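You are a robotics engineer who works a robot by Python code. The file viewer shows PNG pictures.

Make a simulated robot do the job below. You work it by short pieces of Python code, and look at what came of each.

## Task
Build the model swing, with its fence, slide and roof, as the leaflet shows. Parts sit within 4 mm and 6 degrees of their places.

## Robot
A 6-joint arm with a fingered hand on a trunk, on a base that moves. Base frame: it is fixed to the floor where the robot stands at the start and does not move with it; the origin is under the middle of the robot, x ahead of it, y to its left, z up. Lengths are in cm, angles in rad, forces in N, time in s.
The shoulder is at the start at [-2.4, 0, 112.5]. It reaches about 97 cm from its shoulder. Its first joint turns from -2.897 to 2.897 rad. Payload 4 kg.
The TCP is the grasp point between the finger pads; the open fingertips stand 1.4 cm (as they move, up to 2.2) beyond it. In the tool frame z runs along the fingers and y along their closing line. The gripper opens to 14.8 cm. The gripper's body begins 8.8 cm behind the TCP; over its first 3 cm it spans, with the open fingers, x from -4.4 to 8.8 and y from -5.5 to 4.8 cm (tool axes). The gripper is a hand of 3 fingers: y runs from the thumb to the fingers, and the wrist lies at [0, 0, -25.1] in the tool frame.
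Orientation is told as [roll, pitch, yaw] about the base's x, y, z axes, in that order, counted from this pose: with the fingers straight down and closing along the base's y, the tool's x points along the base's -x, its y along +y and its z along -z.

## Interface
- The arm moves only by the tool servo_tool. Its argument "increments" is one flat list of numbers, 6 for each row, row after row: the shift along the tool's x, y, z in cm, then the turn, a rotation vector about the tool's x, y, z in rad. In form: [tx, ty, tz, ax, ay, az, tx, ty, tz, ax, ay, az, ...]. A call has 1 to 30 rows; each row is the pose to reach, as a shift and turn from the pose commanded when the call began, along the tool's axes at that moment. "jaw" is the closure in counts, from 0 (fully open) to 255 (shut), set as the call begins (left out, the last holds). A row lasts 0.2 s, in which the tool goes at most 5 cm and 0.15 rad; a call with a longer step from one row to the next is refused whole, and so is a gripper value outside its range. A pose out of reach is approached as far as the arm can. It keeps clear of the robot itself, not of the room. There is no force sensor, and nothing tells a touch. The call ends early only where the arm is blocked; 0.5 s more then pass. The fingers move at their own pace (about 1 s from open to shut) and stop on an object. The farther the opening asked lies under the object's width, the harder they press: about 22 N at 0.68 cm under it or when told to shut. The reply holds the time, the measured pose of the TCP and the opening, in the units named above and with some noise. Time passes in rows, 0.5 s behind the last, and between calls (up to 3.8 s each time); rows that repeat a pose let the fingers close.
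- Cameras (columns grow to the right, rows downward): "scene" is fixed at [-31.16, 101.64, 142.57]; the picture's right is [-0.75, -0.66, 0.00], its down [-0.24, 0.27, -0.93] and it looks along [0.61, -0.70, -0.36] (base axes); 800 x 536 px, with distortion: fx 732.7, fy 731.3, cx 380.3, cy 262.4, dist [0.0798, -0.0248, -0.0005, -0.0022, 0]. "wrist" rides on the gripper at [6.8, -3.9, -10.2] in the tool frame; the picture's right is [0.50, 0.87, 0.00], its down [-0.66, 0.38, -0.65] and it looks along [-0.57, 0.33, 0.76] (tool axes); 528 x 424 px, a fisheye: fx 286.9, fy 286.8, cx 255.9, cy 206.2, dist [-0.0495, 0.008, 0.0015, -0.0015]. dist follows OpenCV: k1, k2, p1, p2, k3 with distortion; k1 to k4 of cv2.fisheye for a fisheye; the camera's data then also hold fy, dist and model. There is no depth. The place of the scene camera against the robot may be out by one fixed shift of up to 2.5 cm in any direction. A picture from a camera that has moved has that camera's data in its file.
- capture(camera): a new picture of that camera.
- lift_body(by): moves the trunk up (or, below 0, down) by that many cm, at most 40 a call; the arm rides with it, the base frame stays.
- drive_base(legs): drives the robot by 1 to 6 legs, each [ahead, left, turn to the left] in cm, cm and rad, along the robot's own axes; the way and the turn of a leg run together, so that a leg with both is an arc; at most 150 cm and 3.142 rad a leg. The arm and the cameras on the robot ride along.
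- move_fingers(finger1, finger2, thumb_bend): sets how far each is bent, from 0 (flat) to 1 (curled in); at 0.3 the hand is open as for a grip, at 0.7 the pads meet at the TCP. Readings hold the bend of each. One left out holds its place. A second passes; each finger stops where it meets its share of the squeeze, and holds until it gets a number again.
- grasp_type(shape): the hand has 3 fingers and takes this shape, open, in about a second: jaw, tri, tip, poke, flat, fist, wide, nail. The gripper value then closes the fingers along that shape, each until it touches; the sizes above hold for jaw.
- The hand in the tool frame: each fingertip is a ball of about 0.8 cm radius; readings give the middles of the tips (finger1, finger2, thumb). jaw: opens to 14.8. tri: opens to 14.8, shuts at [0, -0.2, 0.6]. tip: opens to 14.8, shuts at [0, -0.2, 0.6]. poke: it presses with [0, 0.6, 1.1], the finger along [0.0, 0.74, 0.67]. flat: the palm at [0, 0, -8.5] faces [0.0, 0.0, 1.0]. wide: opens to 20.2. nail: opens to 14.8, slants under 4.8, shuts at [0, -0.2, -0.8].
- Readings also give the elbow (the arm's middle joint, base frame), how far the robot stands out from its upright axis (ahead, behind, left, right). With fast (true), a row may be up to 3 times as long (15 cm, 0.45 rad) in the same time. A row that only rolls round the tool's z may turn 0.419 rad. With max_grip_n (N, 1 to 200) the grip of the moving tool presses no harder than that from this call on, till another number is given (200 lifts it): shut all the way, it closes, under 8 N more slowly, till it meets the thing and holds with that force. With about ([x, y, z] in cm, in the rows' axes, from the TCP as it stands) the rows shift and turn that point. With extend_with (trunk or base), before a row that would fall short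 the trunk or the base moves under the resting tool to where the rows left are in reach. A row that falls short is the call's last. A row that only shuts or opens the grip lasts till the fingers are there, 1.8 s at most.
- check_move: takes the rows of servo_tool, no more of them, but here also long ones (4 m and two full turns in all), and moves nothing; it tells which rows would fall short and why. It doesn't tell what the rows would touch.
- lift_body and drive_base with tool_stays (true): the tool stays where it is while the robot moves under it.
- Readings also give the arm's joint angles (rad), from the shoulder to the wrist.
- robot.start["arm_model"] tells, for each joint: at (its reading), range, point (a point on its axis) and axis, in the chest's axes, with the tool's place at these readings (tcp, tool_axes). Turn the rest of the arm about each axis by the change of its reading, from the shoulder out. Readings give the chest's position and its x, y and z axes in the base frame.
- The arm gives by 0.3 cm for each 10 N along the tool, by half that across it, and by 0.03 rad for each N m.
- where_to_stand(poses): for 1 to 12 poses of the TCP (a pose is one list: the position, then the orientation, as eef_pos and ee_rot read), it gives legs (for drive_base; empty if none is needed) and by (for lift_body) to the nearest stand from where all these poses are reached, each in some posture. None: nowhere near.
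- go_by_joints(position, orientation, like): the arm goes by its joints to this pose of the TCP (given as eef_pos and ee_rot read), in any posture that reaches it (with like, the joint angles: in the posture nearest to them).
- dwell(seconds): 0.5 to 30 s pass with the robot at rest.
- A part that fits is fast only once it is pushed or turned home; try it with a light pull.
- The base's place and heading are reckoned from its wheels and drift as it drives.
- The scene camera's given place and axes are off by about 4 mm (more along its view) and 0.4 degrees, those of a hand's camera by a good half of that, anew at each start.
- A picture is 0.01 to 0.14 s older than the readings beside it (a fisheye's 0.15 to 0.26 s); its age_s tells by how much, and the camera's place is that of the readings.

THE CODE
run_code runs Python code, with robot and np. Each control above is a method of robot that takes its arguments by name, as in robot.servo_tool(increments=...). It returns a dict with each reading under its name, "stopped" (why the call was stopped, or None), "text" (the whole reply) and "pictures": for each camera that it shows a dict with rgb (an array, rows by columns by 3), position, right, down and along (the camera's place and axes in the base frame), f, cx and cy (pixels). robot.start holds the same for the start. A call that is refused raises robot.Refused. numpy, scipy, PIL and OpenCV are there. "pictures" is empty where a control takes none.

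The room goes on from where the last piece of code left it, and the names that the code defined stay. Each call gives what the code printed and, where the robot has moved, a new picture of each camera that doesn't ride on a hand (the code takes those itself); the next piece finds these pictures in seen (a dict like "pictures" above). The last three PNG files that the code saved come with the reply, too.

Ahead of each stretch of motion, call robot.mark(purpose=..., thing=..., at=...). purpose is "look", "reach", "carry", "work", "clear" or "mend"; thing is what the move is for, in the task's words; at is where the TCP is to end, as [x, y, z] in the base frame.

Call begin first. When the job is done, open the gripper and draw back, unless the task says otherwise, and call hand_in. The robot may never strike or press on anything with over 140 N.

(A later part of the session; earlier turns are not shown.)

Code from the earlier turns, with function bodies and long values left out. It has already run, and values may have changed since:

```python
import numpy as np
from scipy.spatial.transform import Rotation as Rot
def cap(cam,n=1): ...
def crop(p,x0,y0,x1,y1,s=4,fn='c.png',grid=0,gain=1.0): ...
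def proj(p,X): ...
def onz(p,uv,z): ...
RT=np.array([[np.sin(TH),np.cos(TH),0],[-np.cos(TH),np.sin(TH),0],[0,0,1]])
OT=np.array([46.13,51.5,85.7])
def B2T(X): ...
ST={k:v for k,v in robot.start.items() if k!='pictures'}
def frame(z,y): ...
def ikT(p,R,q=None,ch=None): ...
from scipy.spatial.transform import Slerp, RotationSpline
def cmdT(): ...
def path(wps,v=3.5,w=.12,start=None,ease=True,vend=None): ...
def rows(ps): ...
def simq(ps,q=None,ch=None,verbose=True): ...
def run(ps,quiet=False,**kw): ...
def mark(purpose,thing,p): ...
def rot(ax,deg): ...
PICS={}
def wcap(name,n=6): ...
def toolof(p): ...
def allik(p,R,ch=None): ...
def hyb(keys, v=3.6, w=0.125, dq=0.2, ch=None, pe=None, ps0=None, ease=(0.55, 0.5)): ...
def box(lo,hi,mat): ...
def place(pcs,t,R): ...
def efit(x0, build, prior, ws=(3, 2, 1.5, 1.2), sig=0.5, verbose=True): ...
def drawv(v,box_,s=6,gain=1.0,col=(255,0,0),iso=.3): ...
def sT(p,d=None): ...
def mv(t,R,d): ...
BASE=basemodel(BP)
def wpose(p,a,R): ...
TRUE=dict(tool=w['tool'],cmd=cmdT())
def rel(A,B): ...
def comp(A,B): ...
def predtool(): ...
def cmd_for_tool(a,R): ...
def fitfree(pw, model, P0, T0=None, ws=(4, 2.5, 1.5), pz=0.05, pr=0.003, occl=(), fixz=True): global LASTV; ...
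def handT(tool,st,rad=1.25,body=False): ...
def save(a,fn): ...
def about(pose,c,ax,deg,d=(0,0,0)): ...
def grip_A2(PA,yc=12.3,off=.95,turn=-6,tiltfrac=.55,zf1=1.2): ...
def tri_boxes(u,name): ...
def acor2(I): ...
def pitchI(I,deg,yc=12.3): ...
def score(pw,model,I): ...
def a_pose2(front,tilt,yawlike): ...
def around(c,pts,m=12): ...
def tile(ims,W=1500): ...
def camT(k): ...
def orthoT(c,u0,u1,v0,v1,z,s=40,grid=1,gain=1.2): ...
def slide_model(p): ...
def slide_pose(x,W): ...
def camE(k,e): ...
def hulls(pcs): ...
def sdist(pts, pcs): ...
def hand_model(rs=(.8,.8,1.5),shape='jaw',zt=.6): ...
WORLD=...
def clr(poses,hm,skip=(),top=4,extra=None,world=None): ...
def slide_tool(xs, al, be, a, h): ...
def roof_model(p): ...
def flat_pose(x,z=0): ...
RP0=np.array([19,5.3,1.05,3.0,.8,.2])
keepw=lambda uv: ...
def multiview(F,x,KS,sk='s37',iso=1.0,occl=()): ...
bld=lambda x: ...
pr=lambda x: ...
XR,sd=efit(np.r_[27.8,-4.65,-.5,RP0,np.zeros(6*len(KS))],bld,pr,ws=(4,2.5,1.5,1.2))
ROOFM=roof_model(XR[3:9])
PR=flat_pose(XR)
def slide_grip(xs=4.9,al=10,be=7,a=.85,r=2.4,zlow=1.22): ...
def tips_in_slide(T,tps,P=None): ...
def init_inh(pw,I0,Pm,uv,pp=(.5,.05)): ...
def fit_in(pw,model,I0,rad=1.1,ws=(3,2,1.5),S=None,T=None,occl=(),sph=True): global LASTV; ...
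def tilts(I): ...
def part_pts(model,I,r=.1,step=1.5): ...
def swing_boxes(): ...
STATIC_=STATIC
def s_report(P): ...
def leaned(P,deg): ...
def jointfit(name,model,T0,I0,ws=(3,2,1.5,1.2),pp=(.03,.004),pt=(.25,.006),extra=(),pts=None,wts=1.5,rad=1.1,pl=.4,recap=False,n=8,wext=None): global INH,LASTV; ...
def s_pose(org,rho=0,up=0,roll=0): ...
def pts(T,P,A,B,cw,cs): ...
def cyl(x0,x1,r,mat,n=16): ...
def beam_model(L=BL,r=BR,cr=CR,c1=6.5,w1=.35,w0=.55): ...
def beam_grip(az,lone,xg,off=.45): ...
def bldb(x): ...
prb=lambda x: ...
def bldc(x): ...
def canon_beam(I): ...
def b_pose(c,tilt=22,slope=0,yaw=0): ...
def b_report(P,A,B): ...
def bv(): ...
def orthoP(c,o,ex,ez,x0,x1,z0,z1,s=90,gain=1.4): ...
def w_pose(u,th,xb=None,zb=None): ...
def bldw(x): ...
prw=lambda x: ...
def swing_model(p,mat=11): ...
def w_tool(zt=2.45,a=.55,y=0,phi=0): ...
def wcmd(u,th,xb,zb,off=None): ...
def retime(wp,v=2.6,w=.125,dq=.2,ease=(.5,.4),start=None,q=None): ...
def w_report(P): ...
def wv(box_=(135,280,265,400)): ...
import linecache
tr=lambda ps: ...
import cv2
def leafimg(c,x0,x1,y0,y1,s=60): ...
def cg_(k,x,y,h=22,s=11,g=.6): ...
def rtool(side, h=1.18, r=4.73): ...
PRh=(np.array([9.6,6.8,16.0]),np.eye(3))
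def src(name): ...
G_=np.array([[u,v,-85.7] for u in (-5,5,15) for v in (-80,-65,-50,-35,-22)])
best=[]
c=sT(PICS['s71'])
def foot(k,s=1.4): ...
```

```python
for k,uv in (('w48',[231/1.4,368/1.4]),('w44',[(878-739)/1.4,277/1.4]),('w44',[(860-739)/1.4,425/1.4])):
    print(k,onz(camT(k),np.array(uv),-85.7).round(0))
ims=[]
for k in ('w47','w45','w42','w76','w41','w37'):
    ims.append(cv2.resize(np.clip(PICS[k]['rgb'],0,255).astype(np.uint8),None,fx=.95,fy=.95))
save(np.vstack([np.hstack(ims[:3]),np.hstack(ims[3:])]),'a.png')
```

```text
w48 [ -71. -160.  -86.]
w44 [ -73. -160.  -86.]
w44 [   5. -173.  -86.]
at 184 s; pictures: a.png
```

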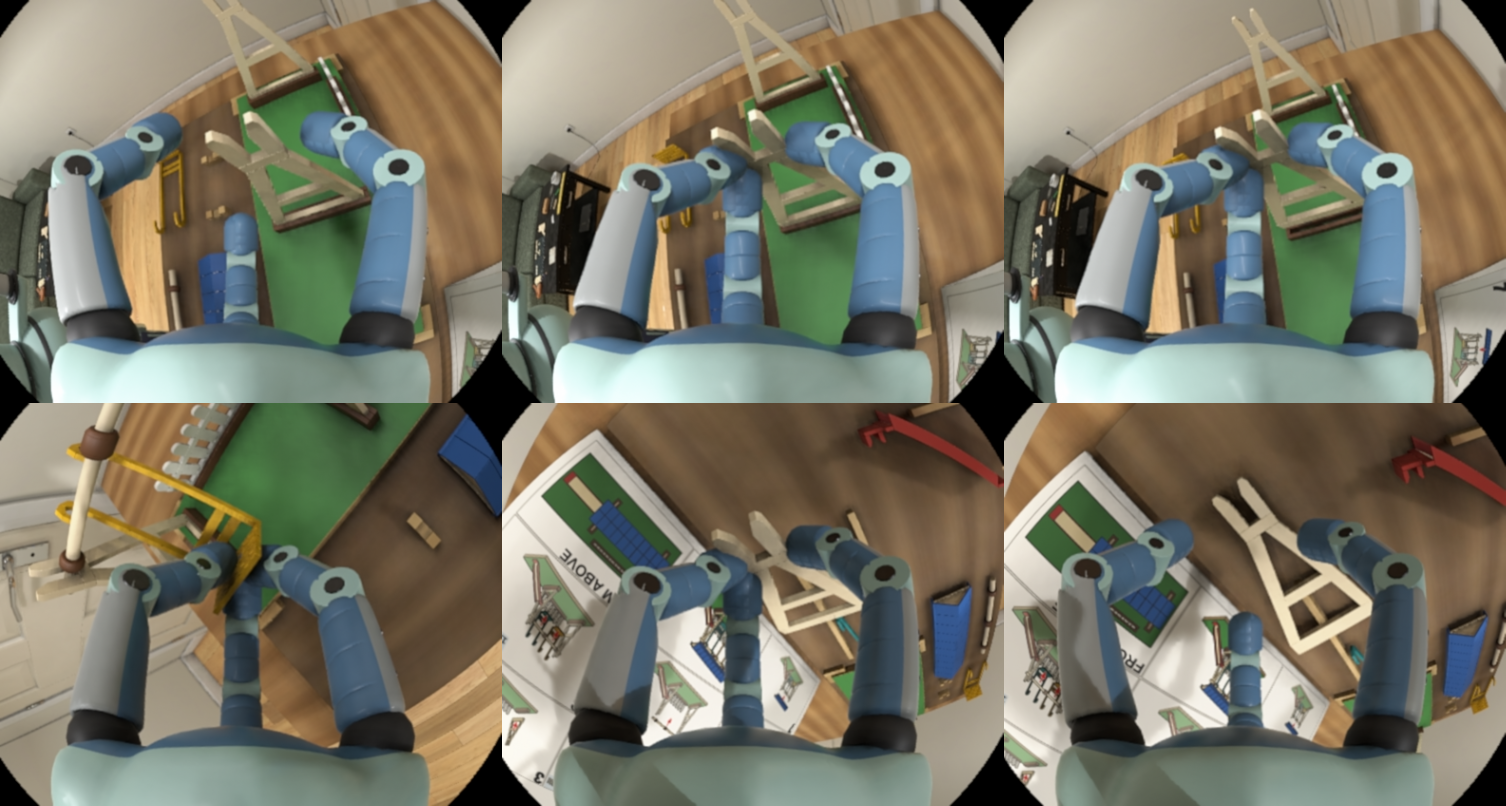

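```python
def rtool(xg=4.2,h=1.18,r=4.73):
    R=frame([0,0,-1],[0,-1,0]); return np.array([xg,-r/4,h+.6]),R
WORLD['corner']=[box([27.3,-.55,0],[30.3,.3,1.0],0),box([29.48,-.55,0],[30.3,2.4,1.0],0)]
for xg in (3.8,4.2,4.6):
    G=comp(PR,rtool(xg)); H=comp(PRh,rtool(xg)); print(xg,G[0].round(2),clr(G,hand_model((5.7,)*3),top=5))
    for dz in (0,1.5,2.7):
        q,e=ikT(H[0]+[0,0,dz],H[1],q=[-.6,.8,0,.6,-.1,1.5,-2.9]); print('   ',dz,q.round(2),round(e,3))
G=comp(PR,rtool()); H=comp(PRh,rtool())
print(robot.check_move(increments=rows([(cmdT()[0]+[3,-3,5],rot([1,0,0],-30)@cmdT()[1]),(G[0]+[0,0,8],rot([1,0,0],15)@G[1]),G,(G[0]+[0,0,18],G[1]),(H[0]+[0,0,2.2],H[1]),H,(H[0]+[0,0,3.0],H[1])]))['text'])
c=wpose(PICS['w82'],*(B2T(toolof(PICS['w82'])[0]),RT.T@toolof(PICS['w82'])[1])); save(orthoT(c,20,38,-9,5,1.0,70),'a.png')
```

```text
3.8 [31.55 -5.68  1.78] [(0.28, 'mat', 'f1.2', 0), (0.4, 'roof', 'f1.2', 0), (0.44, 'corner', 'th.2', 0), (1.24, 'table', 'f1.2', 0), (1.27, 'base', 'th.2', 0)]
    0 [-0.63  0.94  0.    0.62 -0.08  1.48 -2.71] 0.002
    1.5 [-0.63  0.94  0.    0.57 -0.08  1.52 -2.71] 0.001
    2.7 [-0.63  0.95  0.    0.52 -0.08  1.57 -2.71] 0.001
4.2 [31.95 -5.68  1.78] [(0.28, 'mat', 'f1.2', 0), (0.4, 'roof', 'f2.2', 0), (0.84, 'corner', 'th.2', 0), (1.24, 'table', 'f1.2', 0), (1.66, 'base', 'th.2', 0)]
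    0 [-0.62  0.93  0.    0.64 -0.08  1.47 -2.71] 0.002
    1.5 [-0.63  0.93  0.    0.59 -0.08  1.51 -2.72] 0.001
    2.7 [-0.63  0.94  0.    0.54 -0.08  1.55 -2.72] 0.001
4.6 [32.35 -5.69  1.78] [(0.28, 'mat', 'f1.2', 0), (0.4, 'roof', 'f1.2', 0), (1.23, 'corner', 'th.2', 0), (1.24, 'table', 'f1.2', 0), (1.82, 'rails', 'th.2', 0)]
    0 [-0.62  0.92  0.    0.66 -0.08  1.46 -2.72] 0.001
    1.5 [-0.62  0.92  0.    0.61 -0.08  1.5  -2.72] 0.001
    2.7 [-0.62  0.92  0.    0.57 -0.08  1.54 -2.72] 0.001
every row is in reach
fingertips at the last pose, as now bent (base frame): [[53.9, 37.6, 106.0], [53.3, 40.4, 105.9], [56.0, 39.5, 105.9]]
at 184 s; pictures: scene, a.png
```

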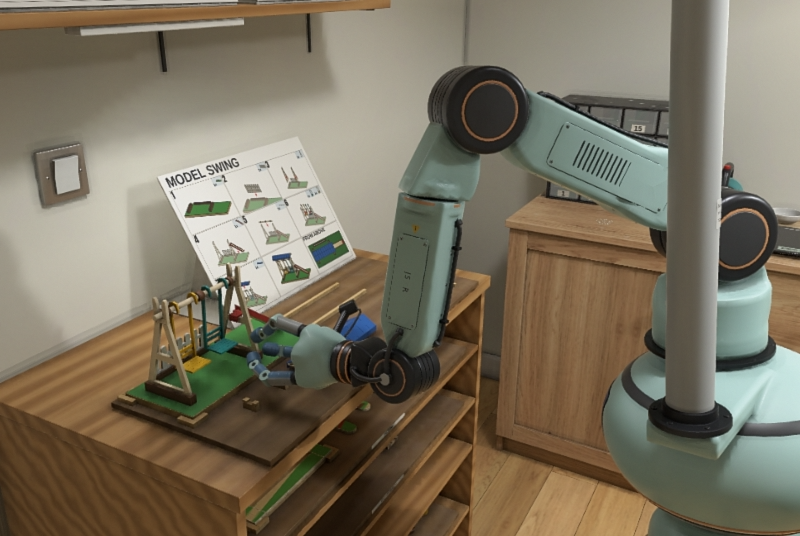

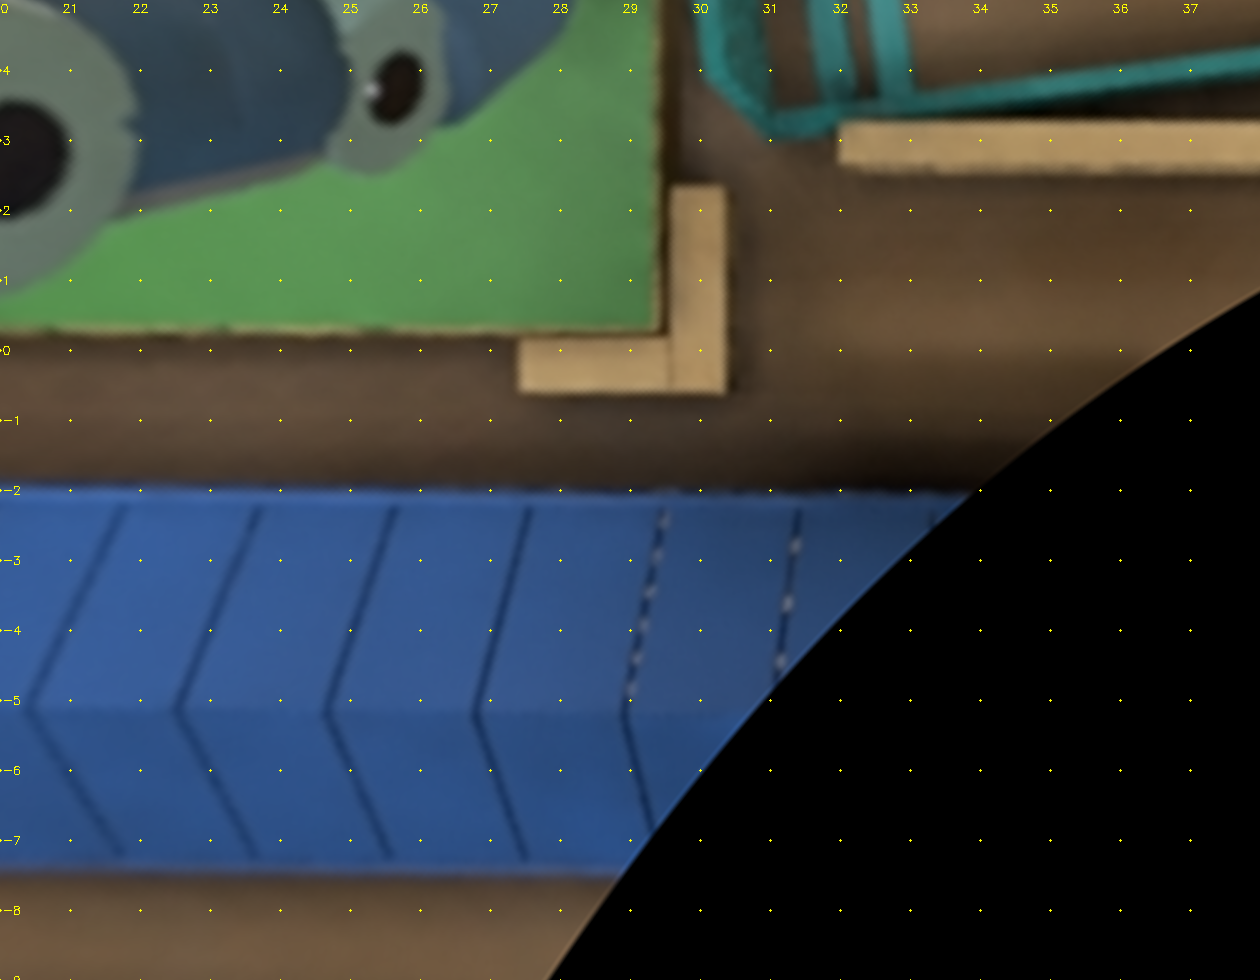

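```python
GR=comp(PR,rtool(4.2)); cc=cmdT(); qn=np.array(ST['joint angles']); wa=qn[4:]
pre=(GR[0]+[0,0,3.8],GR[1]); qe,e_=ikT(*pre,q=[-.4,.6,0,1.7,-.09,.7,-2.7]); wb=qe[4:]; print(qe.round(2),e_)
SL=Slerp([0,1],Rot.from_matrix([cc[1],pre[1]]))
for name,(ps,Q) in dict(h=hyb([(cc[0],wa),(cc[0]+[1.6,-1.2,2.4],wa*.92+wb*.08),(np.array([21,-5,11.0]),wa*.55+wb*.45),(np.array([30,-5.7,9.2]),wa*.12+wb*.88),(pre[0],wb)],pe=pre,w=.13,v=3.2,dq=.2),
   r=(retime([(cc[0]+[1.6,-1.2,2.4],SL(.08).as_matrix()),(np.array([21,-5,11.0]),SL(.5).as_matrix()),(np.array([30,-5.7,9.2]),SL(.92).as_matrix()),pre],v=3.,w=.13,dq=.2),None)).items():
    print(name,len(ps)); Q,E=simq(ps); off=TRUE['tool'][0]-cc[0]
    pt=[(p+off,R) for p,R in [cc]+ps]; print(clr(pt,hand_model((5.7,)*3),top=4)); print(clr(pt[2:],hand_model((5.7,)*3),top=4))
    if name=='h': psh=ps
    for (p,R),q in list(zip(ps,Q[1:]))[::2]: print(p.round(1),R[:,2].round(2),q.round(2))
```

```text
[-0.37  0.56  0.    1.71 -0.07  0.75 -2.9 ] 0.0003199315003949947
h 17
n 17 maxerr 0.00 maxstep [0.079 0.051 0.    0.04  0.161 0.045 0.19 ] end [-0.375  0.563  0.     1.711 -0.071  0.746 -2.904] min|j6| 0.75
[(0.36, 'roof', 'f1.1', 0), (0.84, 'blocks', 'f2.1', 0), (2.0, 'base', 'f2.2', 0), (2.43, 'mat', 'f2.2', 0)]
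[(2.47, 'blocks', 'f2.2', 0), (2.59, 'roof', 'f2.2', 6), (3.12, 'corner', 'th.2', 15), (3.43, 'base', 'th.2', 15)]
[13.2 -2.6  7.9] [ 0.1   0.98 -0.17] [-0.94  0.88  0.    2.   -2.27  1.36 -0.31]
[15.3 -3.7  9.8] [ 0.26  0.93 -0.25] [-0.98  0.8   0.    1.99 -2.02  1.29 -0.6 ]
[17.4 -4.4 10.5] [ 0.42  0.84 -0.35] [-0.99  0.75  0.    1.92 -1.76  1.21 -0.91]
[19.6 -4.8 10.9] [ 0.52  0.69 -0.5 ] [-0.96  0.69  0.    1.85 -1.48  1.14 -1.24]
[22.  -5.1 11. ] [ 0.55  0.52 -0.66] [-0.89  0.63  0.    1.77 -1.21  1.06 -1.56]
[24.6 -5.4 10.7] [ 0.49  0.33 -0.8 ] [-0.79  0.58  0.    1.72 -0.93  0.98 -1.89]
[27.5 -5.6 10.1] [ 0.35  0.17 -0.92] [-0.65  0.54  0.    1.7  -0.63  0.9  -2.24]
[30.2 -5.7  9. ] [ 0.15  0.06 -0.99] [-0.49  0.51  0.    1.71 -0.31  0.81 -2.62]
[31.9 -5.7  5.6] [-0. -0. -1.] [-0.37  0.56  0.    1.71 -0.07  0.75 -2.9 ]
r 18
n 18 maxerr 0.00 maxstep [0.055 0.129 0.    0.093 0.185 0.181 0.2  ] end [-0.375  0.563  0.     1.711 -0.071  0.746 -2.904] min|j6| 0.33
[(0.36, 'roof', 'f1.1', 0), (0.84, 'blocks', 'f2.1', 0), (2.0, 'base', 'f2.2', 0), (2.43, 'mat', 'f2.2', 0)]
[(2.79, 'roof', 'f1.2', 16), (3.12, 'corner', 'th.2', 16), (3.43, 'base', 'th.2', 16), (3.46, 'blocks', 'f2.2', 0)]
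[13.2 -2.7  8. ] [ 0.06  0.98 -0.2 ] [-0.93  0.85  0.    2.04 -2.32  1.32 -0.25]
[16.2 -4.1 10.2] [ 0.05  0.9  -0.44] [-0.88  0.61  0.    2.15 -2.26  0.99 -0.36]
[19.1 -4.7 10.9] [ 0.04  0.75 -0.65] [-0.79  0.46  0.    2.15 -2.08  0.63 -0.63]
[21.4 -5.  11. ] [ 0.04  0.63 -0.78] [-0.71  0.39  0.    2.1  -1.73  0.42 -1.03]
[22.9 -5.2 10.9] [ 0.03  0.54 -0.84] [-0.66  0.37  0.    2.06 -1.37  0.35 -1.43]
[24.3 -5.4 10.8] [ 0.03  0.47 -0.88] [-0.61  0.37  0.    2.03 -1.    0.34 -1.83]
[25.8 -5.5 10.5] [ 0.02  0.38 -0.92] [-0.56  0.37  0.    1.98 -0.63  0.38 -2.22]
[28.3 -5.7  9.9] [ 0.01  0.24 -0.97] [-0.49  0.41  0.    1.88 -0.28  0.52 -2.62]
[31.5 -5.7  6.7] [ 0.    0.03 -1.  ] [-0.39  0.53  0.    1.73 -0.09  0.73 -2.88]
at 184 s; pictures: none, as the robot has not moved
```

```python
print(robot.check_move(increments=rows(psh))['text'][:200])
mark('reach','roof',GR[0]); run(psh,jaw=85)
pw=wcap('w90',8); PICS['s90']=cap('scene',8); T0=(cmdT()[0]+[0,.15,-.15],cmdT()[1])
STAT=BASE+STATIC_[:9]+WORLD['frA']+WORLD['frB']+WORLD['slide']+WORLD['beam']
TG=fitfree(pw,STAT+WORLD['roof'],(np.zeros(3),np.eye(3)),T0,ws=(6,4,2.5,1.5)); print(TG[0]-cmdT()[0], Rot.from_matrix(TG[1]@cmdT()[1].T).as_rotvec().round(4)); TRUE['tool']=TG; TRUE['cmd']=cmdT()
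save(drawv(LASTV[0],(0,0,528,424),2,col=(255,0,255)),'a.png'); save(crop(PICS['s90'],275,290,385,385,10,None,0,1.3),'b.png')
```

```text
every row is in reach
fingertips at the last pose, as now bent (base frame): [[46.4, 17.6, 90.8], [45.9, 20.4, 90.7], [48.6, 19.5, 90.7]]
t 187.9 T [32.013 -5.615  5.73 ] err [0.067 0.069 0.15 ] [-0.004 -0.001 -0.001] w 9.71 q [-0.375, 0.56, 0.0, 1.705, -0.072, 0.754, -2.904] 
 tips [[4.97, 2.85, 0.54], [-4.87, 2.74, 0.69], [0.01, -5.7, 0.6]] bend [0.43, 0.44, 0.44] base [0.26, -0.08, -0.002] chest [-5.4, 0.04, 113.02]
n,rms px [(1135, 0.75)]
hand - cmd [ 0.315  0.36  -0.03   0.009 -0.007  0.   ] sd [0.008 0.012 0.019 0.001 0.001 0.001]
[ 0.315  0.51  -0.18 ] [ 0.009 -0.007  0.   ]
at 188 s; pictures: scene, a.png, b.png
```

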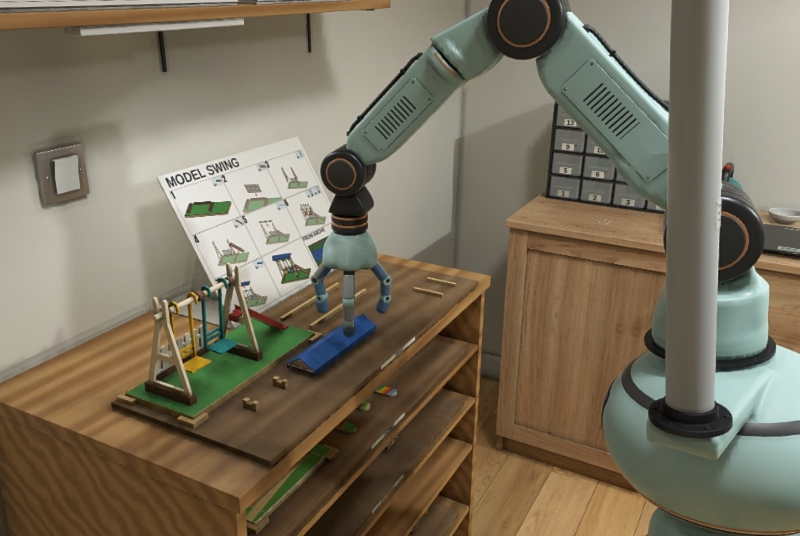

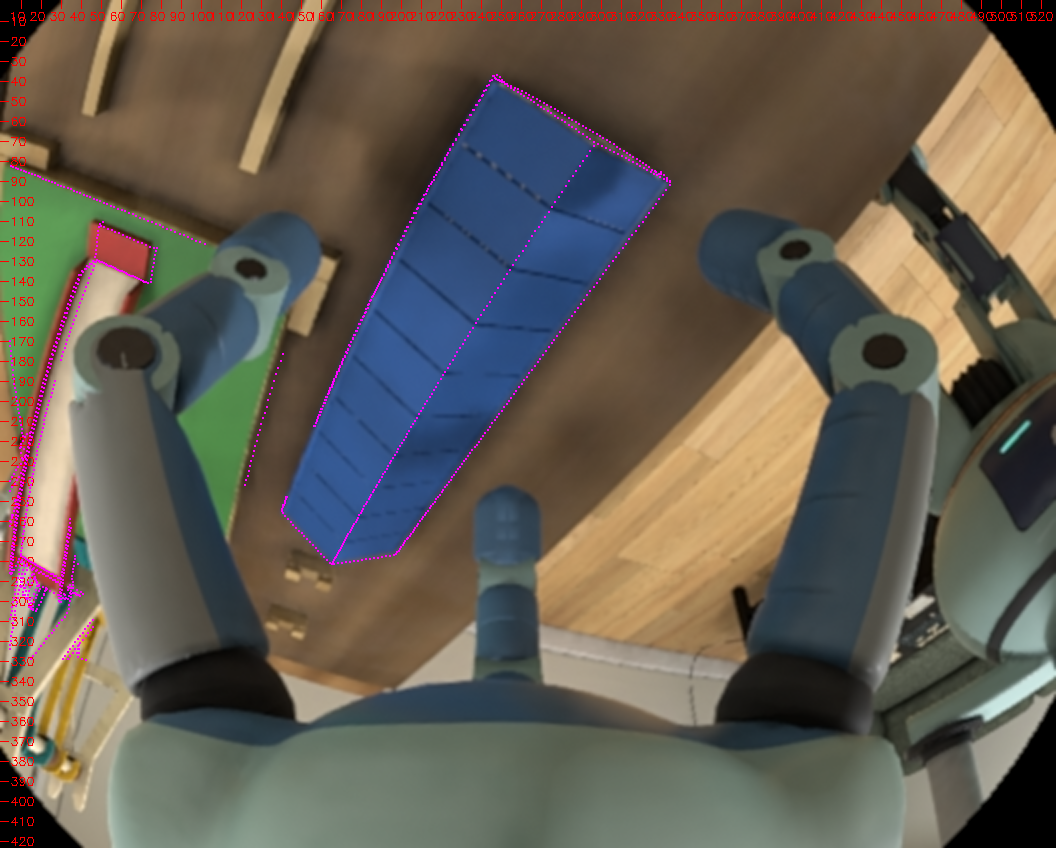

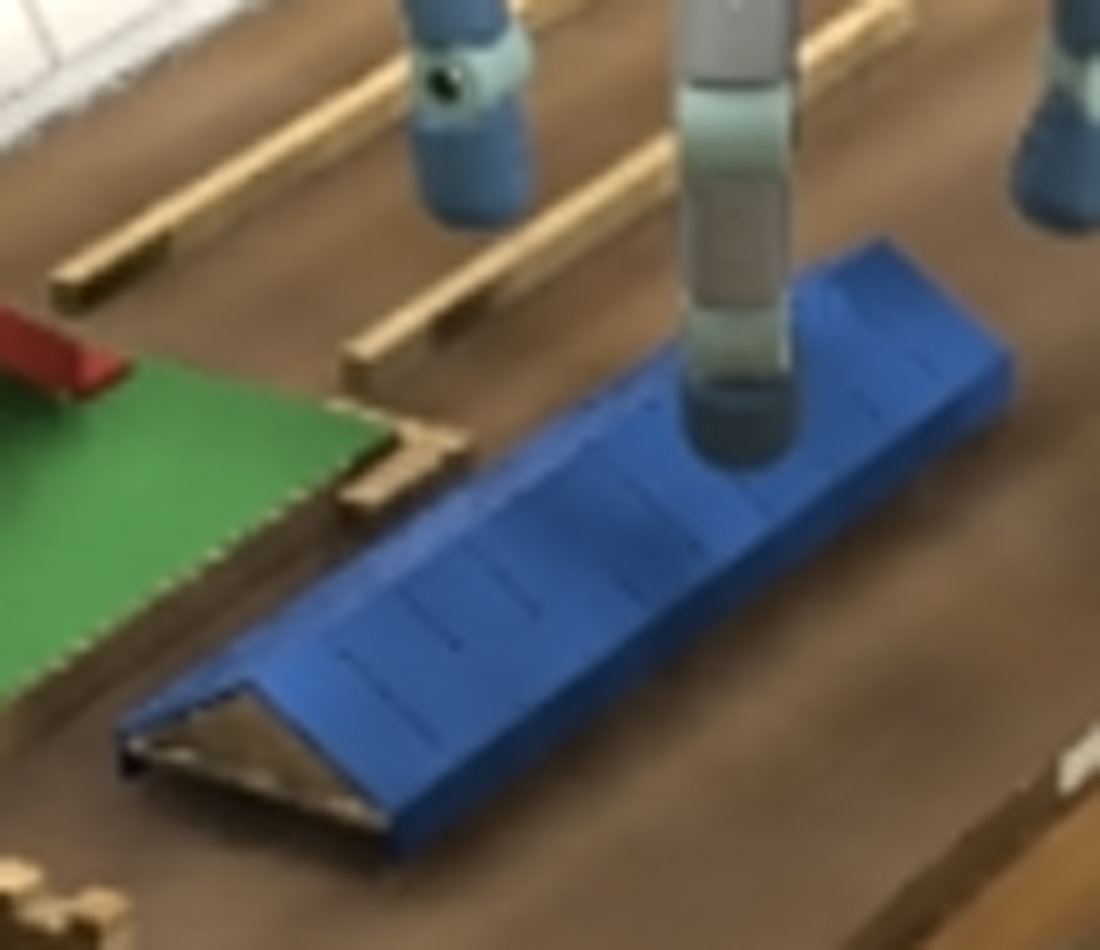

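```python
TR=fitfree(pw,WORLD['roof'],(np.zeros(3),np.eye(3)),TG,ws=(3,2,1.5)); print(TR[0]-cmdT()[0], Rot.from_matrix(TR[1]@cmdT()[1].T).as_rotvec().round(4))
save(drawv(LASTV[0],(120,25,350,295),4,1.3,col=(255,255,0)),'a.png')
TB=fitfree(pw,STAT,(np.zeros(3),np.eye(3)),T0,ws=(6,4,2.5,1.5),occl=WORLD['roof']); print(TB[0]-cmdT()[0], Rot.from_matrix(TB[1]@cmdT()[1].T).as_rotvec().round(4))
def tipsview(T_,name,box_,s=10,col=(255,255,0),pcs=None):
    c=sT(PICS['s'+name]); st=PICS['w'+name]['st']
    im=drawv(dict(cam=c,pcs=pcs or WORLD['roof'],occl=BASE),box_,s,1.3,col=col).copy()
    for tp in st['fingertips']:
        X=T_[0]+T_[1]@np.array(tp); u=proj(c,X[None])[0]; r=.8*c['f']/((X-c['position'])@c['along'])
        cv2.circle(im,(int((u[0]-box_[0]+.5)*s),int((u[1]-box_[1]+.5)*s)),int(r*s),col,1)
    return im
save(tipsview(TR,'90',(280,280,400,380)),'b.png')
```

```text
n,rms px [(598, 0.25)]
hand - cmd [ 0.062  0.032  0.034 -0.004  0.004 -0.002] sd [0.008 0.02  0.045 0.003 0.003 0.001]
[ 0.376  0.542 -0.146] [ 0.004 -0.003 -0.002]
n,rms px [(454, 0.5)]
hand - cmd [ 0.274  0.134  0.038 -0.004  0.003 -0.003] sd [0.025 0.024 0.043 0.002 0.002 0.002]
[ 0.274  0.284 -0.112] [-0.004  0.003 -0.003]
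at 188 s; pictures: a.png, b.png
```

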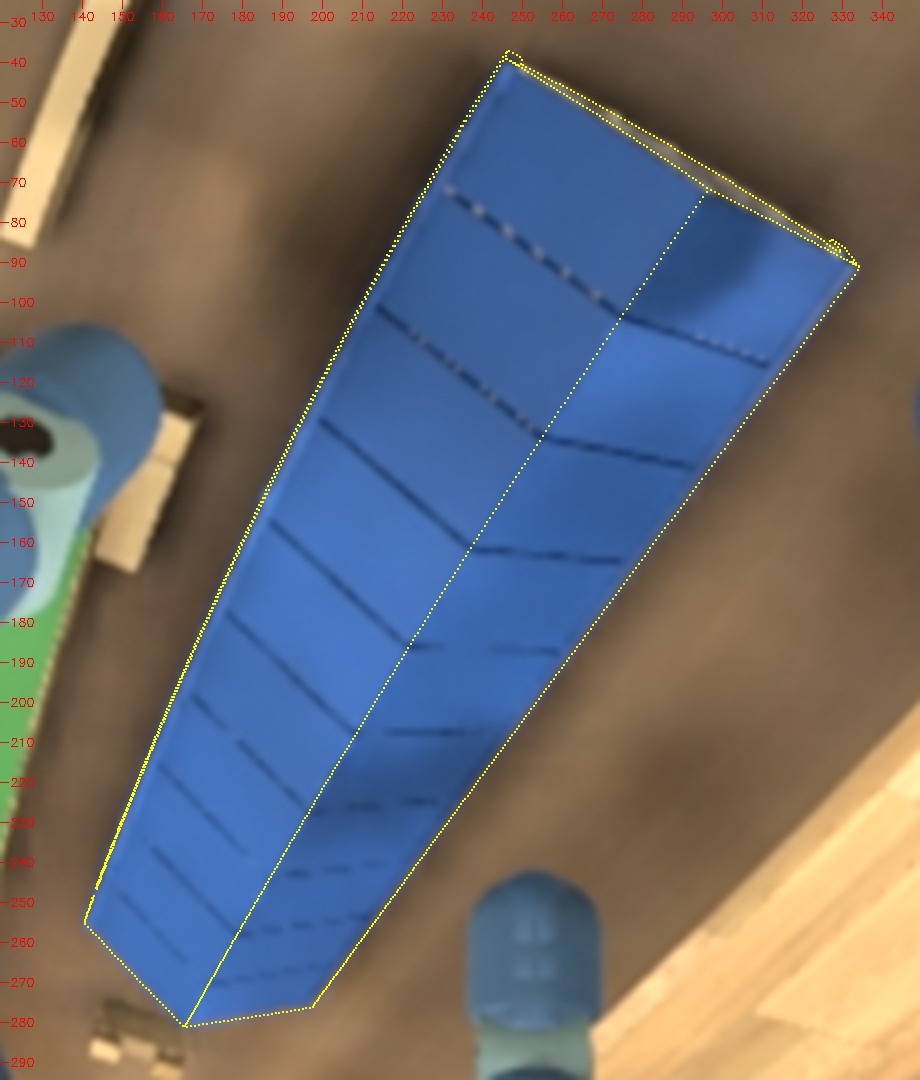

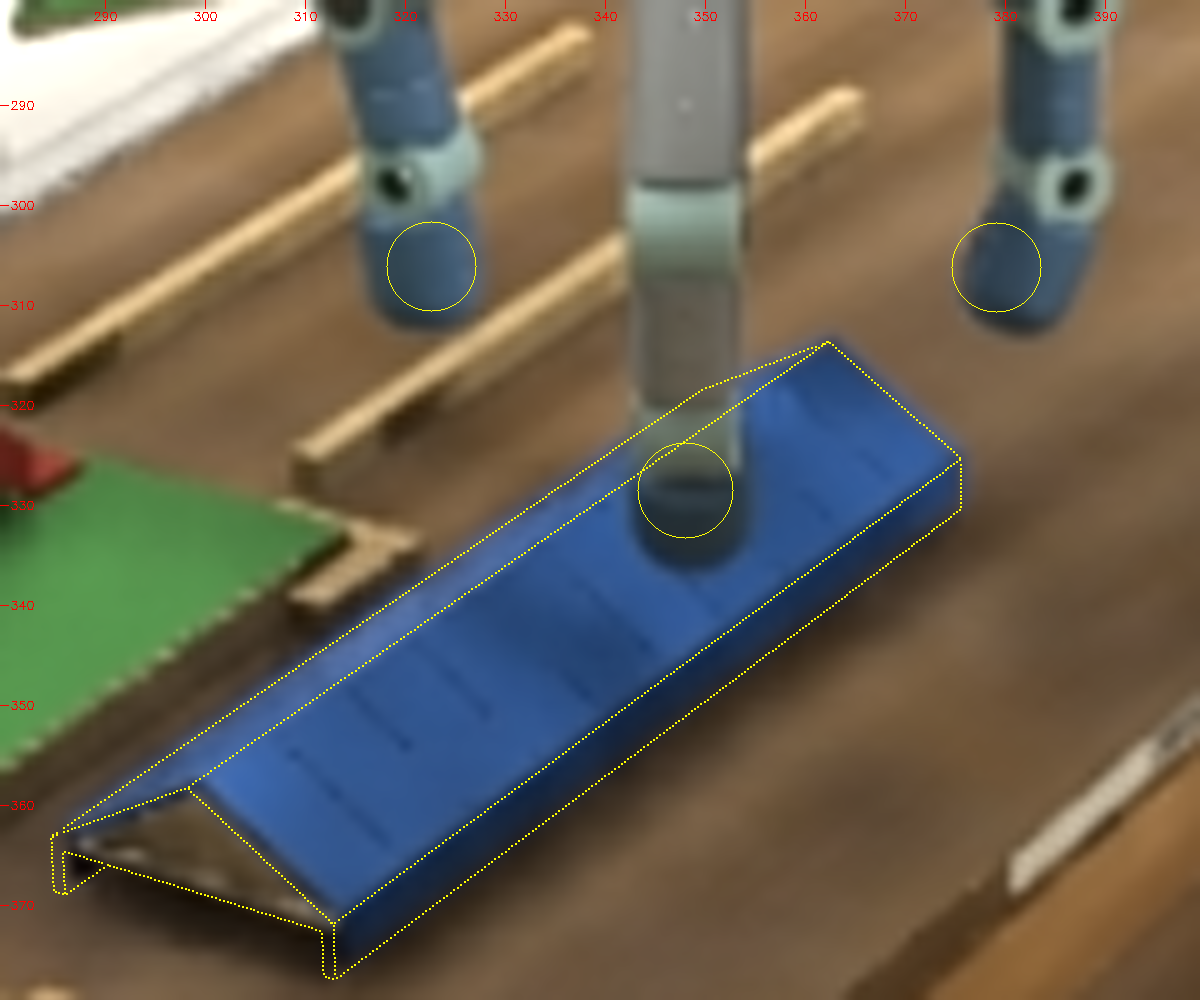

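```python
a0=np.asarray(PICS['s0']['rgb'],float); 
save(tile([crop(PICS[k],280,345,325,385,11,None,0,1.5) for k in ('s0','s37','s58','s71','s82','s90')]),'c.png')
Rh=Slerp([0,1],Rot.from_matrix([cmdT()[1],TR[1]]))(.3).as_matrix(); TRUE['tool']=(TR[0],Rh); TRUE['cmd']=cmdT()
GR=comp(PR,rtool(4.2,1.2)); cg=cmd_for_tool(*GR); print(cg[0], cmdT()[0])
run(path([((cg[0]+[0,0,1.6]),cg[1]),cg],v=1.3))
pw=wcap('w91',8); PICS['s91']=cap('scene',8)
TR=fitfree(pw,WORLD['roof'],(np.zeros(3),np.eye(3)),predtool(),ws=(3,2,1.5)); print(TR[0]-cmdT()[0]); IR=rel(TR,PR)
for tp in ST['fingertips']: print(rel(IR,(np.array(tp),np.eye(3)))[0].round(2))
save(drawv(LASTV[0],(0,0,528,424),2,1.2,col=(255,255,0)),'a.png'); save(tipsview(TR,'91',(280,290,400,385)),'b.png')
```

```text
[31.57  -6.226  1.946] [31.946 -5.684  5.58 ]
t 189.2 T [31.486 -6.151  1.97 ] err [-0.084  0.075  0.024] [-0.003 -0.004 -0.002] w 9.71 q [-0.382, 0.621, 0.0, 1.726, -0.08, 0.675, -2.885] 
 tips [[4.97, 2.85, 0.54], [-4.87, 2.74, 0.69], [0.01, -5.7, 0.6]] bend [0.43, 0.44, 0.44] base [0.26, -0.08, -0.002] chest [-5.38, 0.03, 113.02]
n,rms px [(833, 0.36)]
hand - cmd [ 0.015  0.106  0.3    0.002 -0.001 -0.002] sd [0.008 0.004 0.01  0.003 0.001 0.   ]
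[0.392 0.648 0.154]
[ 9.18 -3.94  1.56]
[-0.66 -3.8   1.4 ]
[4.24 4.63 1.51]
at 189 s; pictures: scene, c.png, a.png, b.png
```

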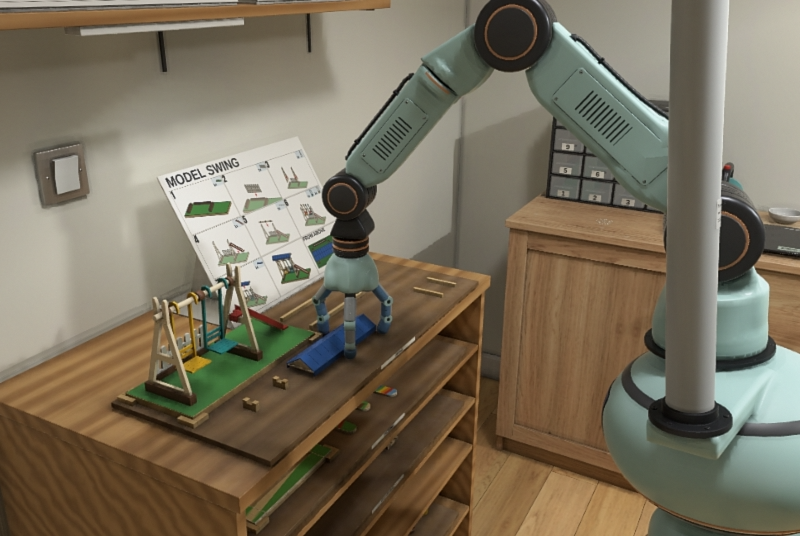

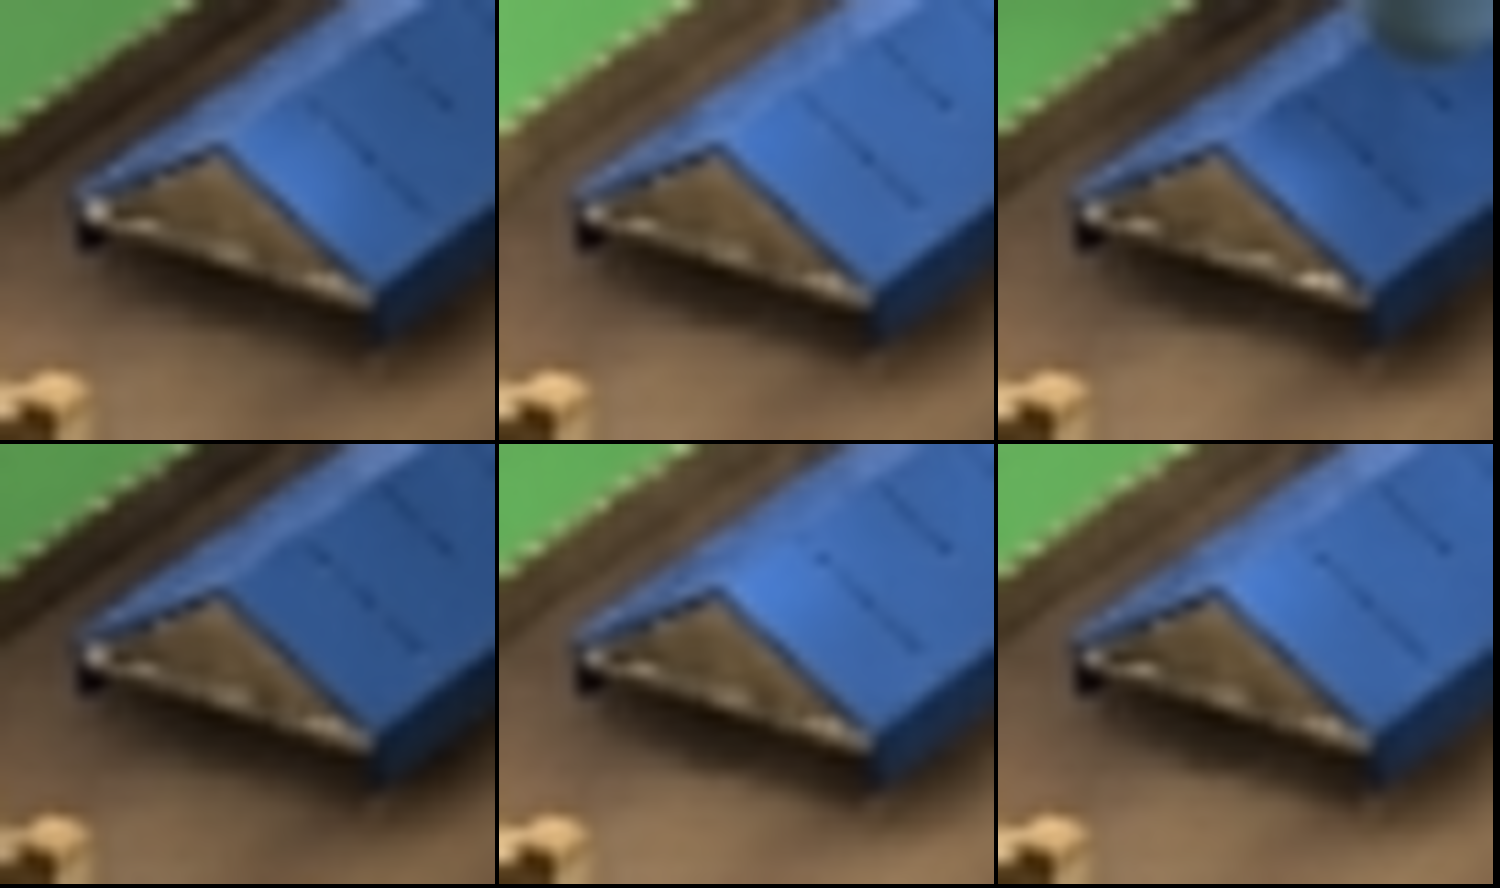

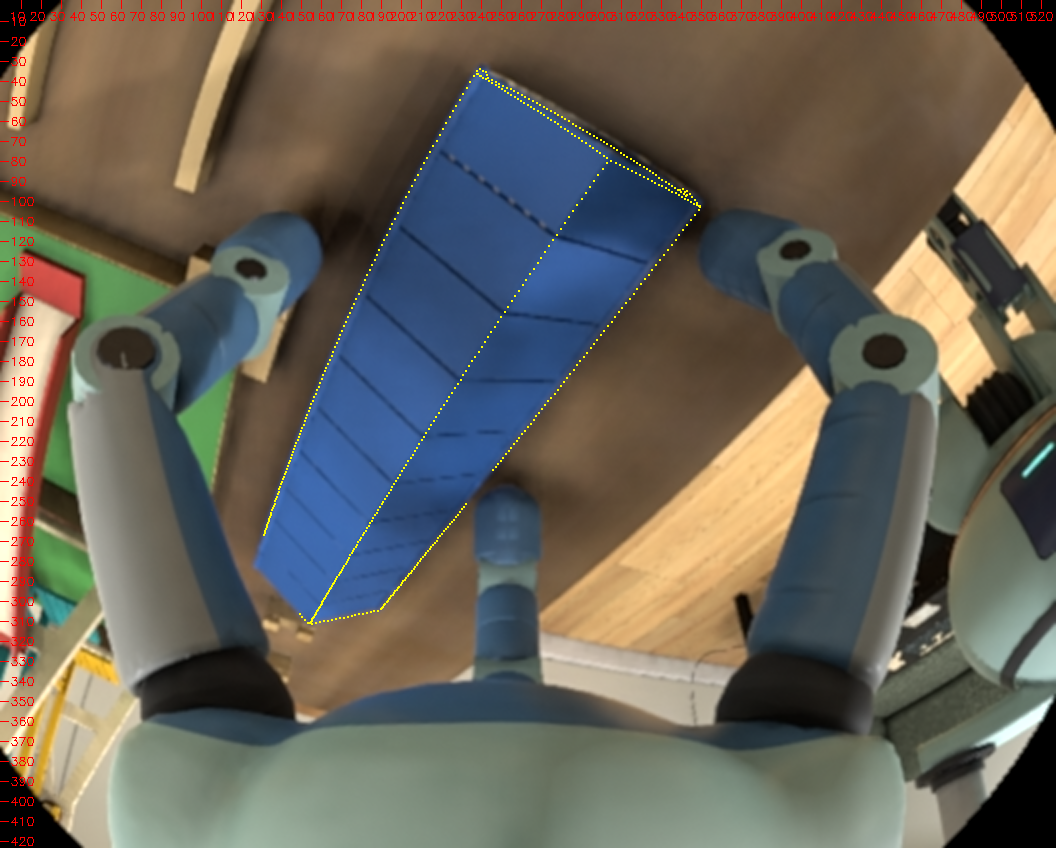

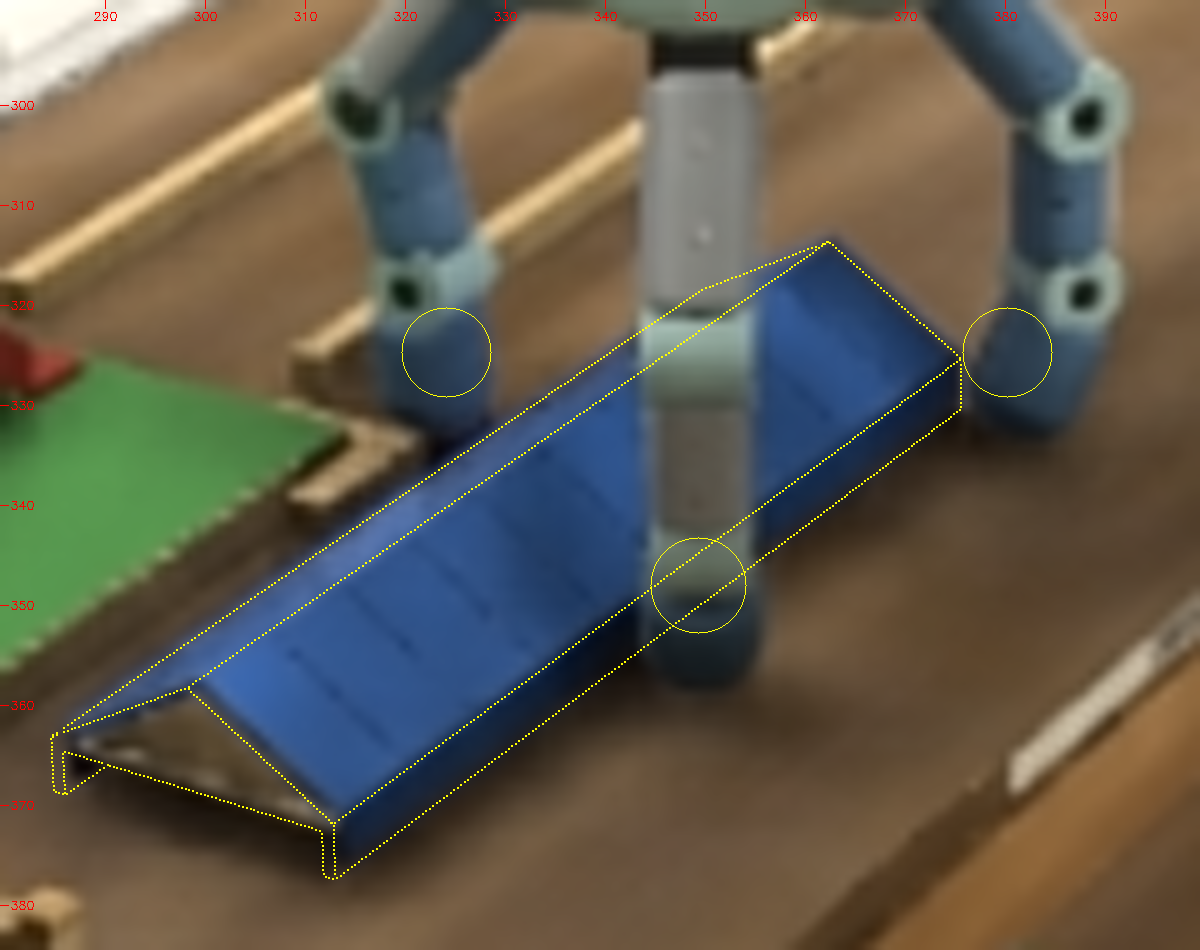

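```python
cc=cmdT(); run([cc],jaw=133,max_grip_n=12)
pw=wcap('w92',8); PICS['s92']=cap('scene',8)
IR=fit_in(pw,ROOFM,IR,ws=(5,3,2,1.5)); print(IR[0]); print(IR[1].round(3))
for tp in ST['fingertips']: print(rel(IR,(np.array(tp),np.eye(3)))[0].round(2))
save(drawv(LASTV[0],(0,0,528,424),2,1.2,col=(255,255,0)),'a.png'); save(tile([crop(PICS[k],280,300,395,385,6,None,0,1.5) for k in ('s91','s92')]),'b.png')
```

```text
t 190.3 T [31.478 -6.139  2.   ] err [-0.092  0.087  0.054] [-0.003 -0.004 -0.002] w 6.52 q [-0.382, 0.621, 0.0, 1.726, -0.08, 0.674, -2.883] 
 tips [[2.77, 2.01, 0.41], [-2.86, 2.03, 0.52], [0.04, -4.29, 0.66]] bend [0.56, 0.56, 0.5] base [0.26, -0.08, -0.002] chest [-5.38, 0.03, 113.02]
n,rms px [(783, 0.26)]
shift [ 0.14  -0.129 -0.392] turn [-0.59  0.15  0.63] sd [0.005 0.005 0.012 0.004 0.001 0.001]
[-4.078 -1.19   1.707]
[[ 1.     0.009 -0.002]
 [ 0.009 -1.    -0.013]
 [-0.002  0.013 -1.   ]]
[ 6.88 -3.16  1.24]
[ 1.25 -3.22  1.14]
[4.09 3.12 1.08]
at 190 s; pictures: scene, a.png, b.png
```

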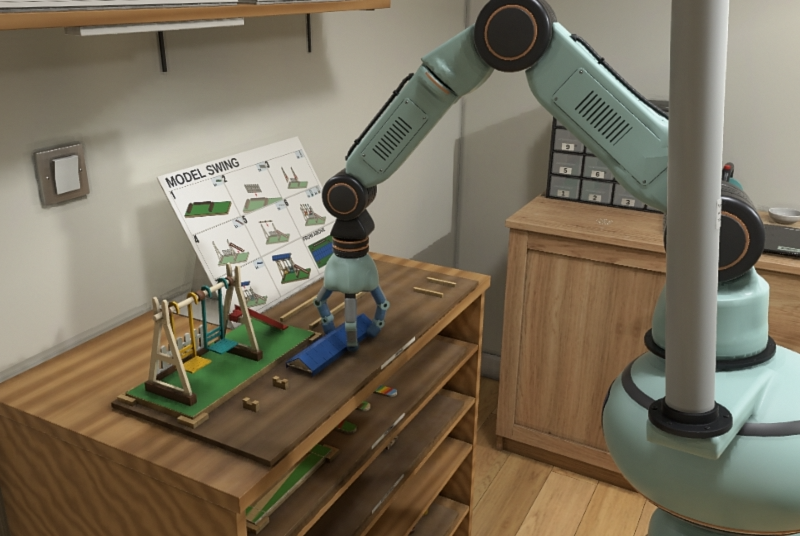

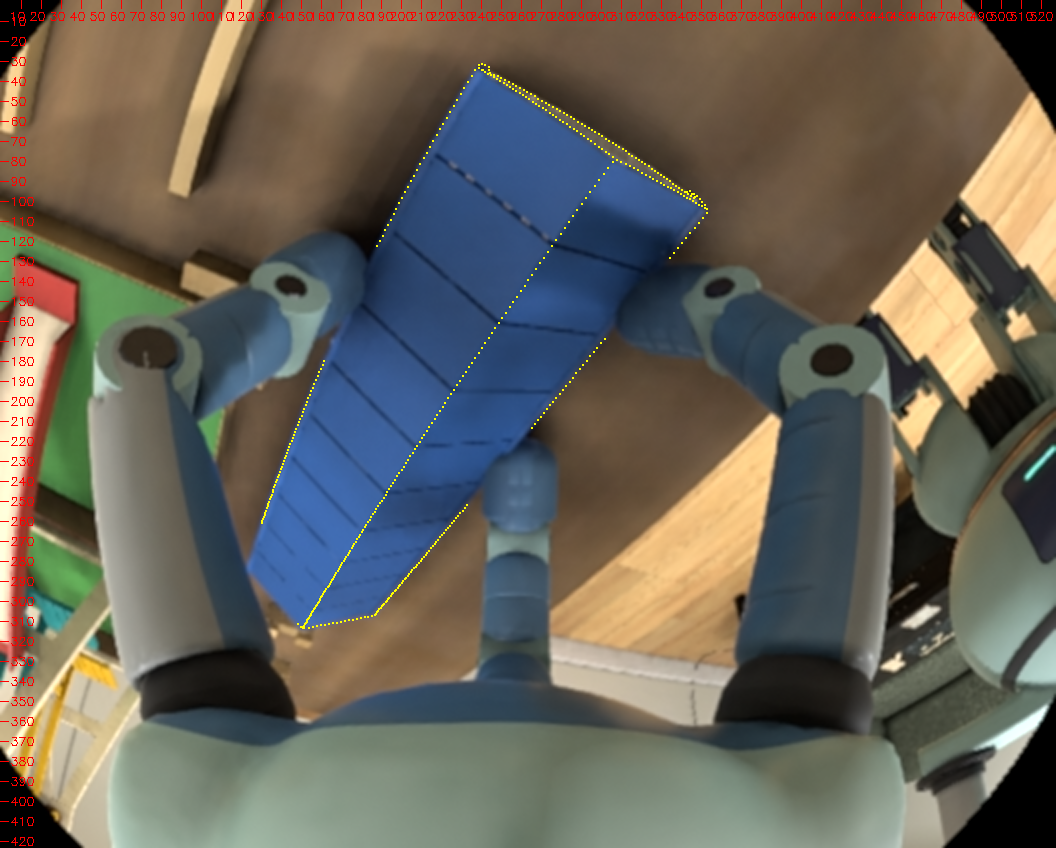

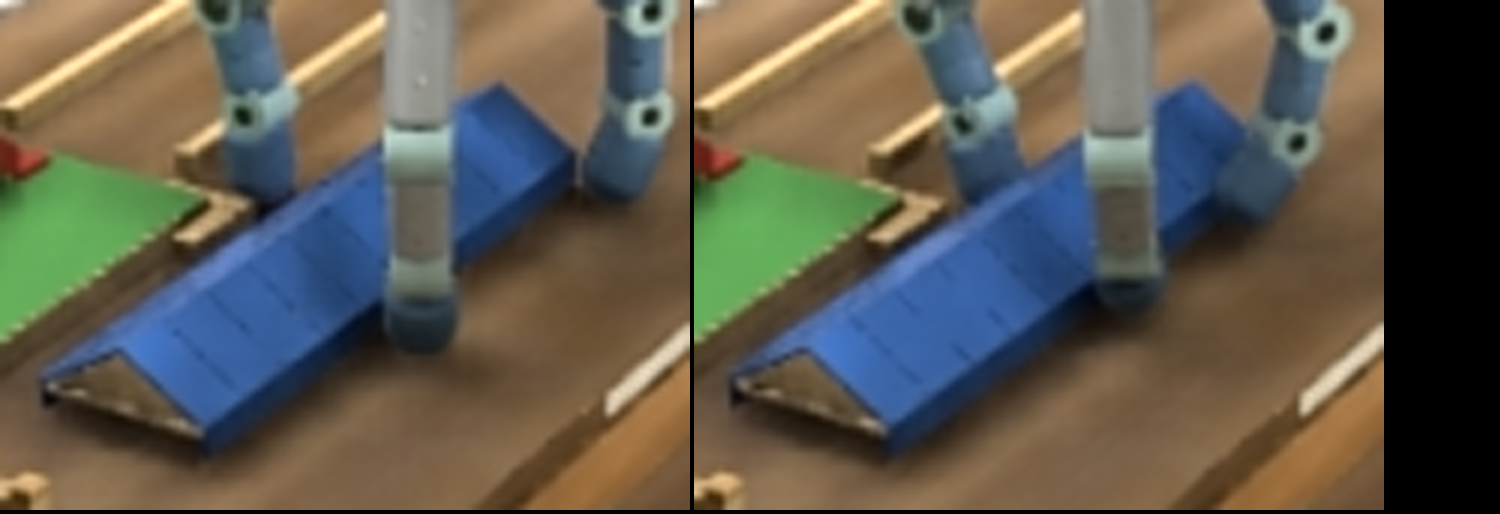

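```python
TT={}
for k,off_ in (('w82',[-.07,.2,-.2]),('w86',[.26,.11,-.21]),('w87',[.28,.02,-.2]),('w88',[.09,.05,-.31]),('w89',[.12,.08,-.4]),('w81',[.17,.09,-.38]),('w90',[.25,.25,-.15]),('w91',[.3,.25,-.15])):
    a,R=toolof(PICS[k]); TT[k]=(B2T(a)+np.array(off_)*0,RT.T@R)
KS2=list(TT)
def bldr(x):
    F=place(roof_model(x[3:9]),*flat_pose(x)); V=[]
    for i,k in enumerate(KS2):
        T_=mv(*TT[k],x[9+6*i:15+6*i]); V.append(dict(cam=wpose(PICS[k],*T_),pcs=F+BASE+WORLD['slide'],occl=WORLD['frB']+WORLD['frA'],sph=handT(T_,PICS[k]['st'],1.3),iso=1.0,keep=keepw))
    V.append(dict(cam=sT(PICS['s71']),pcs=F,iso=1.,ws=.6,wt=1.)); return V
prr=lambda x:np.r_[(x[3:9]-RP0)/[.5,.3,.3,.3,.2,.05],((x[9:].reshape(-1,6)-[.2,.1,-.25,0,0,0])/[.15,.15,.12,.004,.004,.004]).ravel()]
XR2,sd=efit(np.r_[27.76,-4.6,-.8,XR[3:9],np.tile([.2,.1,-.25,0,0,0],len(KS2))],bldr,prr,ws=(5,3,2,1.5,1.2)); print(XR2[:9].round(3),sd[:9].round(3)); print(XR2[9:].reshape(-1,6).round(3))
VV=bldr(XR2); save(tile([drawv(VV[-2],(220,20,360,120),5,1.3,col=(255,255,0)),drawv(VV[4],(390,100,528,230),5,1.3,col=(255,255,0)),drawv(VV[-1],(280,305,385,385),7,1.3,col=(255,255,0)),drawv(VV[5],(455,0,528,80),7,1.3,col=(255,255,0))]),'a.png')
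save(tile([crop(PICS['s92'],335,315,390,365,13,None,0,1.7),crop(PICS['s91'],335,315,390,365,13,None,0,1.7)]),'b.png')
save(tile([crop(PICS['w92'],120,100,210,190,8,None,0,1.6),crop(PICS['w92'],290,105,380,195,8,None,0,1.6)]),'c.png')
```

```text
n,rms px [(1319, 0.48), (1191, 0.31), (1140, 0.33), (931, 0.51), (998, 0.35), (594, 0.45), (975, 0.29), (1519, 0.31), (310, 0.3)]
[27.759 -4.723 -0.553 19.017  5.424  1.24   2.812  0.828  0.193] [0.007 0.007 0.035 0.013 0.005 0.011 0.013 0.025 0.033]
[[ 0.07   0.025  0.059 -0.004 -0.003 -0.   ]
 [ 0.157 -0.085 -0.191 -0.008 -0.005  0.001]
 [ 0.007 -0.195 -0.281 -0.001  0.     0.001]
 [ 0.086 -0.095 -0.373 -0.006 -0.002  0.003]
 [ 0.083 -0.114 -0.413  0.001 -0.002  0.002]
 [ 0.194 -0.223 -0.309 -0.002 -0.003 -0.   ]
 [ 0.229  0.092 -0.185 -0.003  0.002  0.001]
 [ 0.176  0.048  0.293 -0.004  0.004  0.003]]
at 190 s; pictures: a.png, b.png, c.png
```

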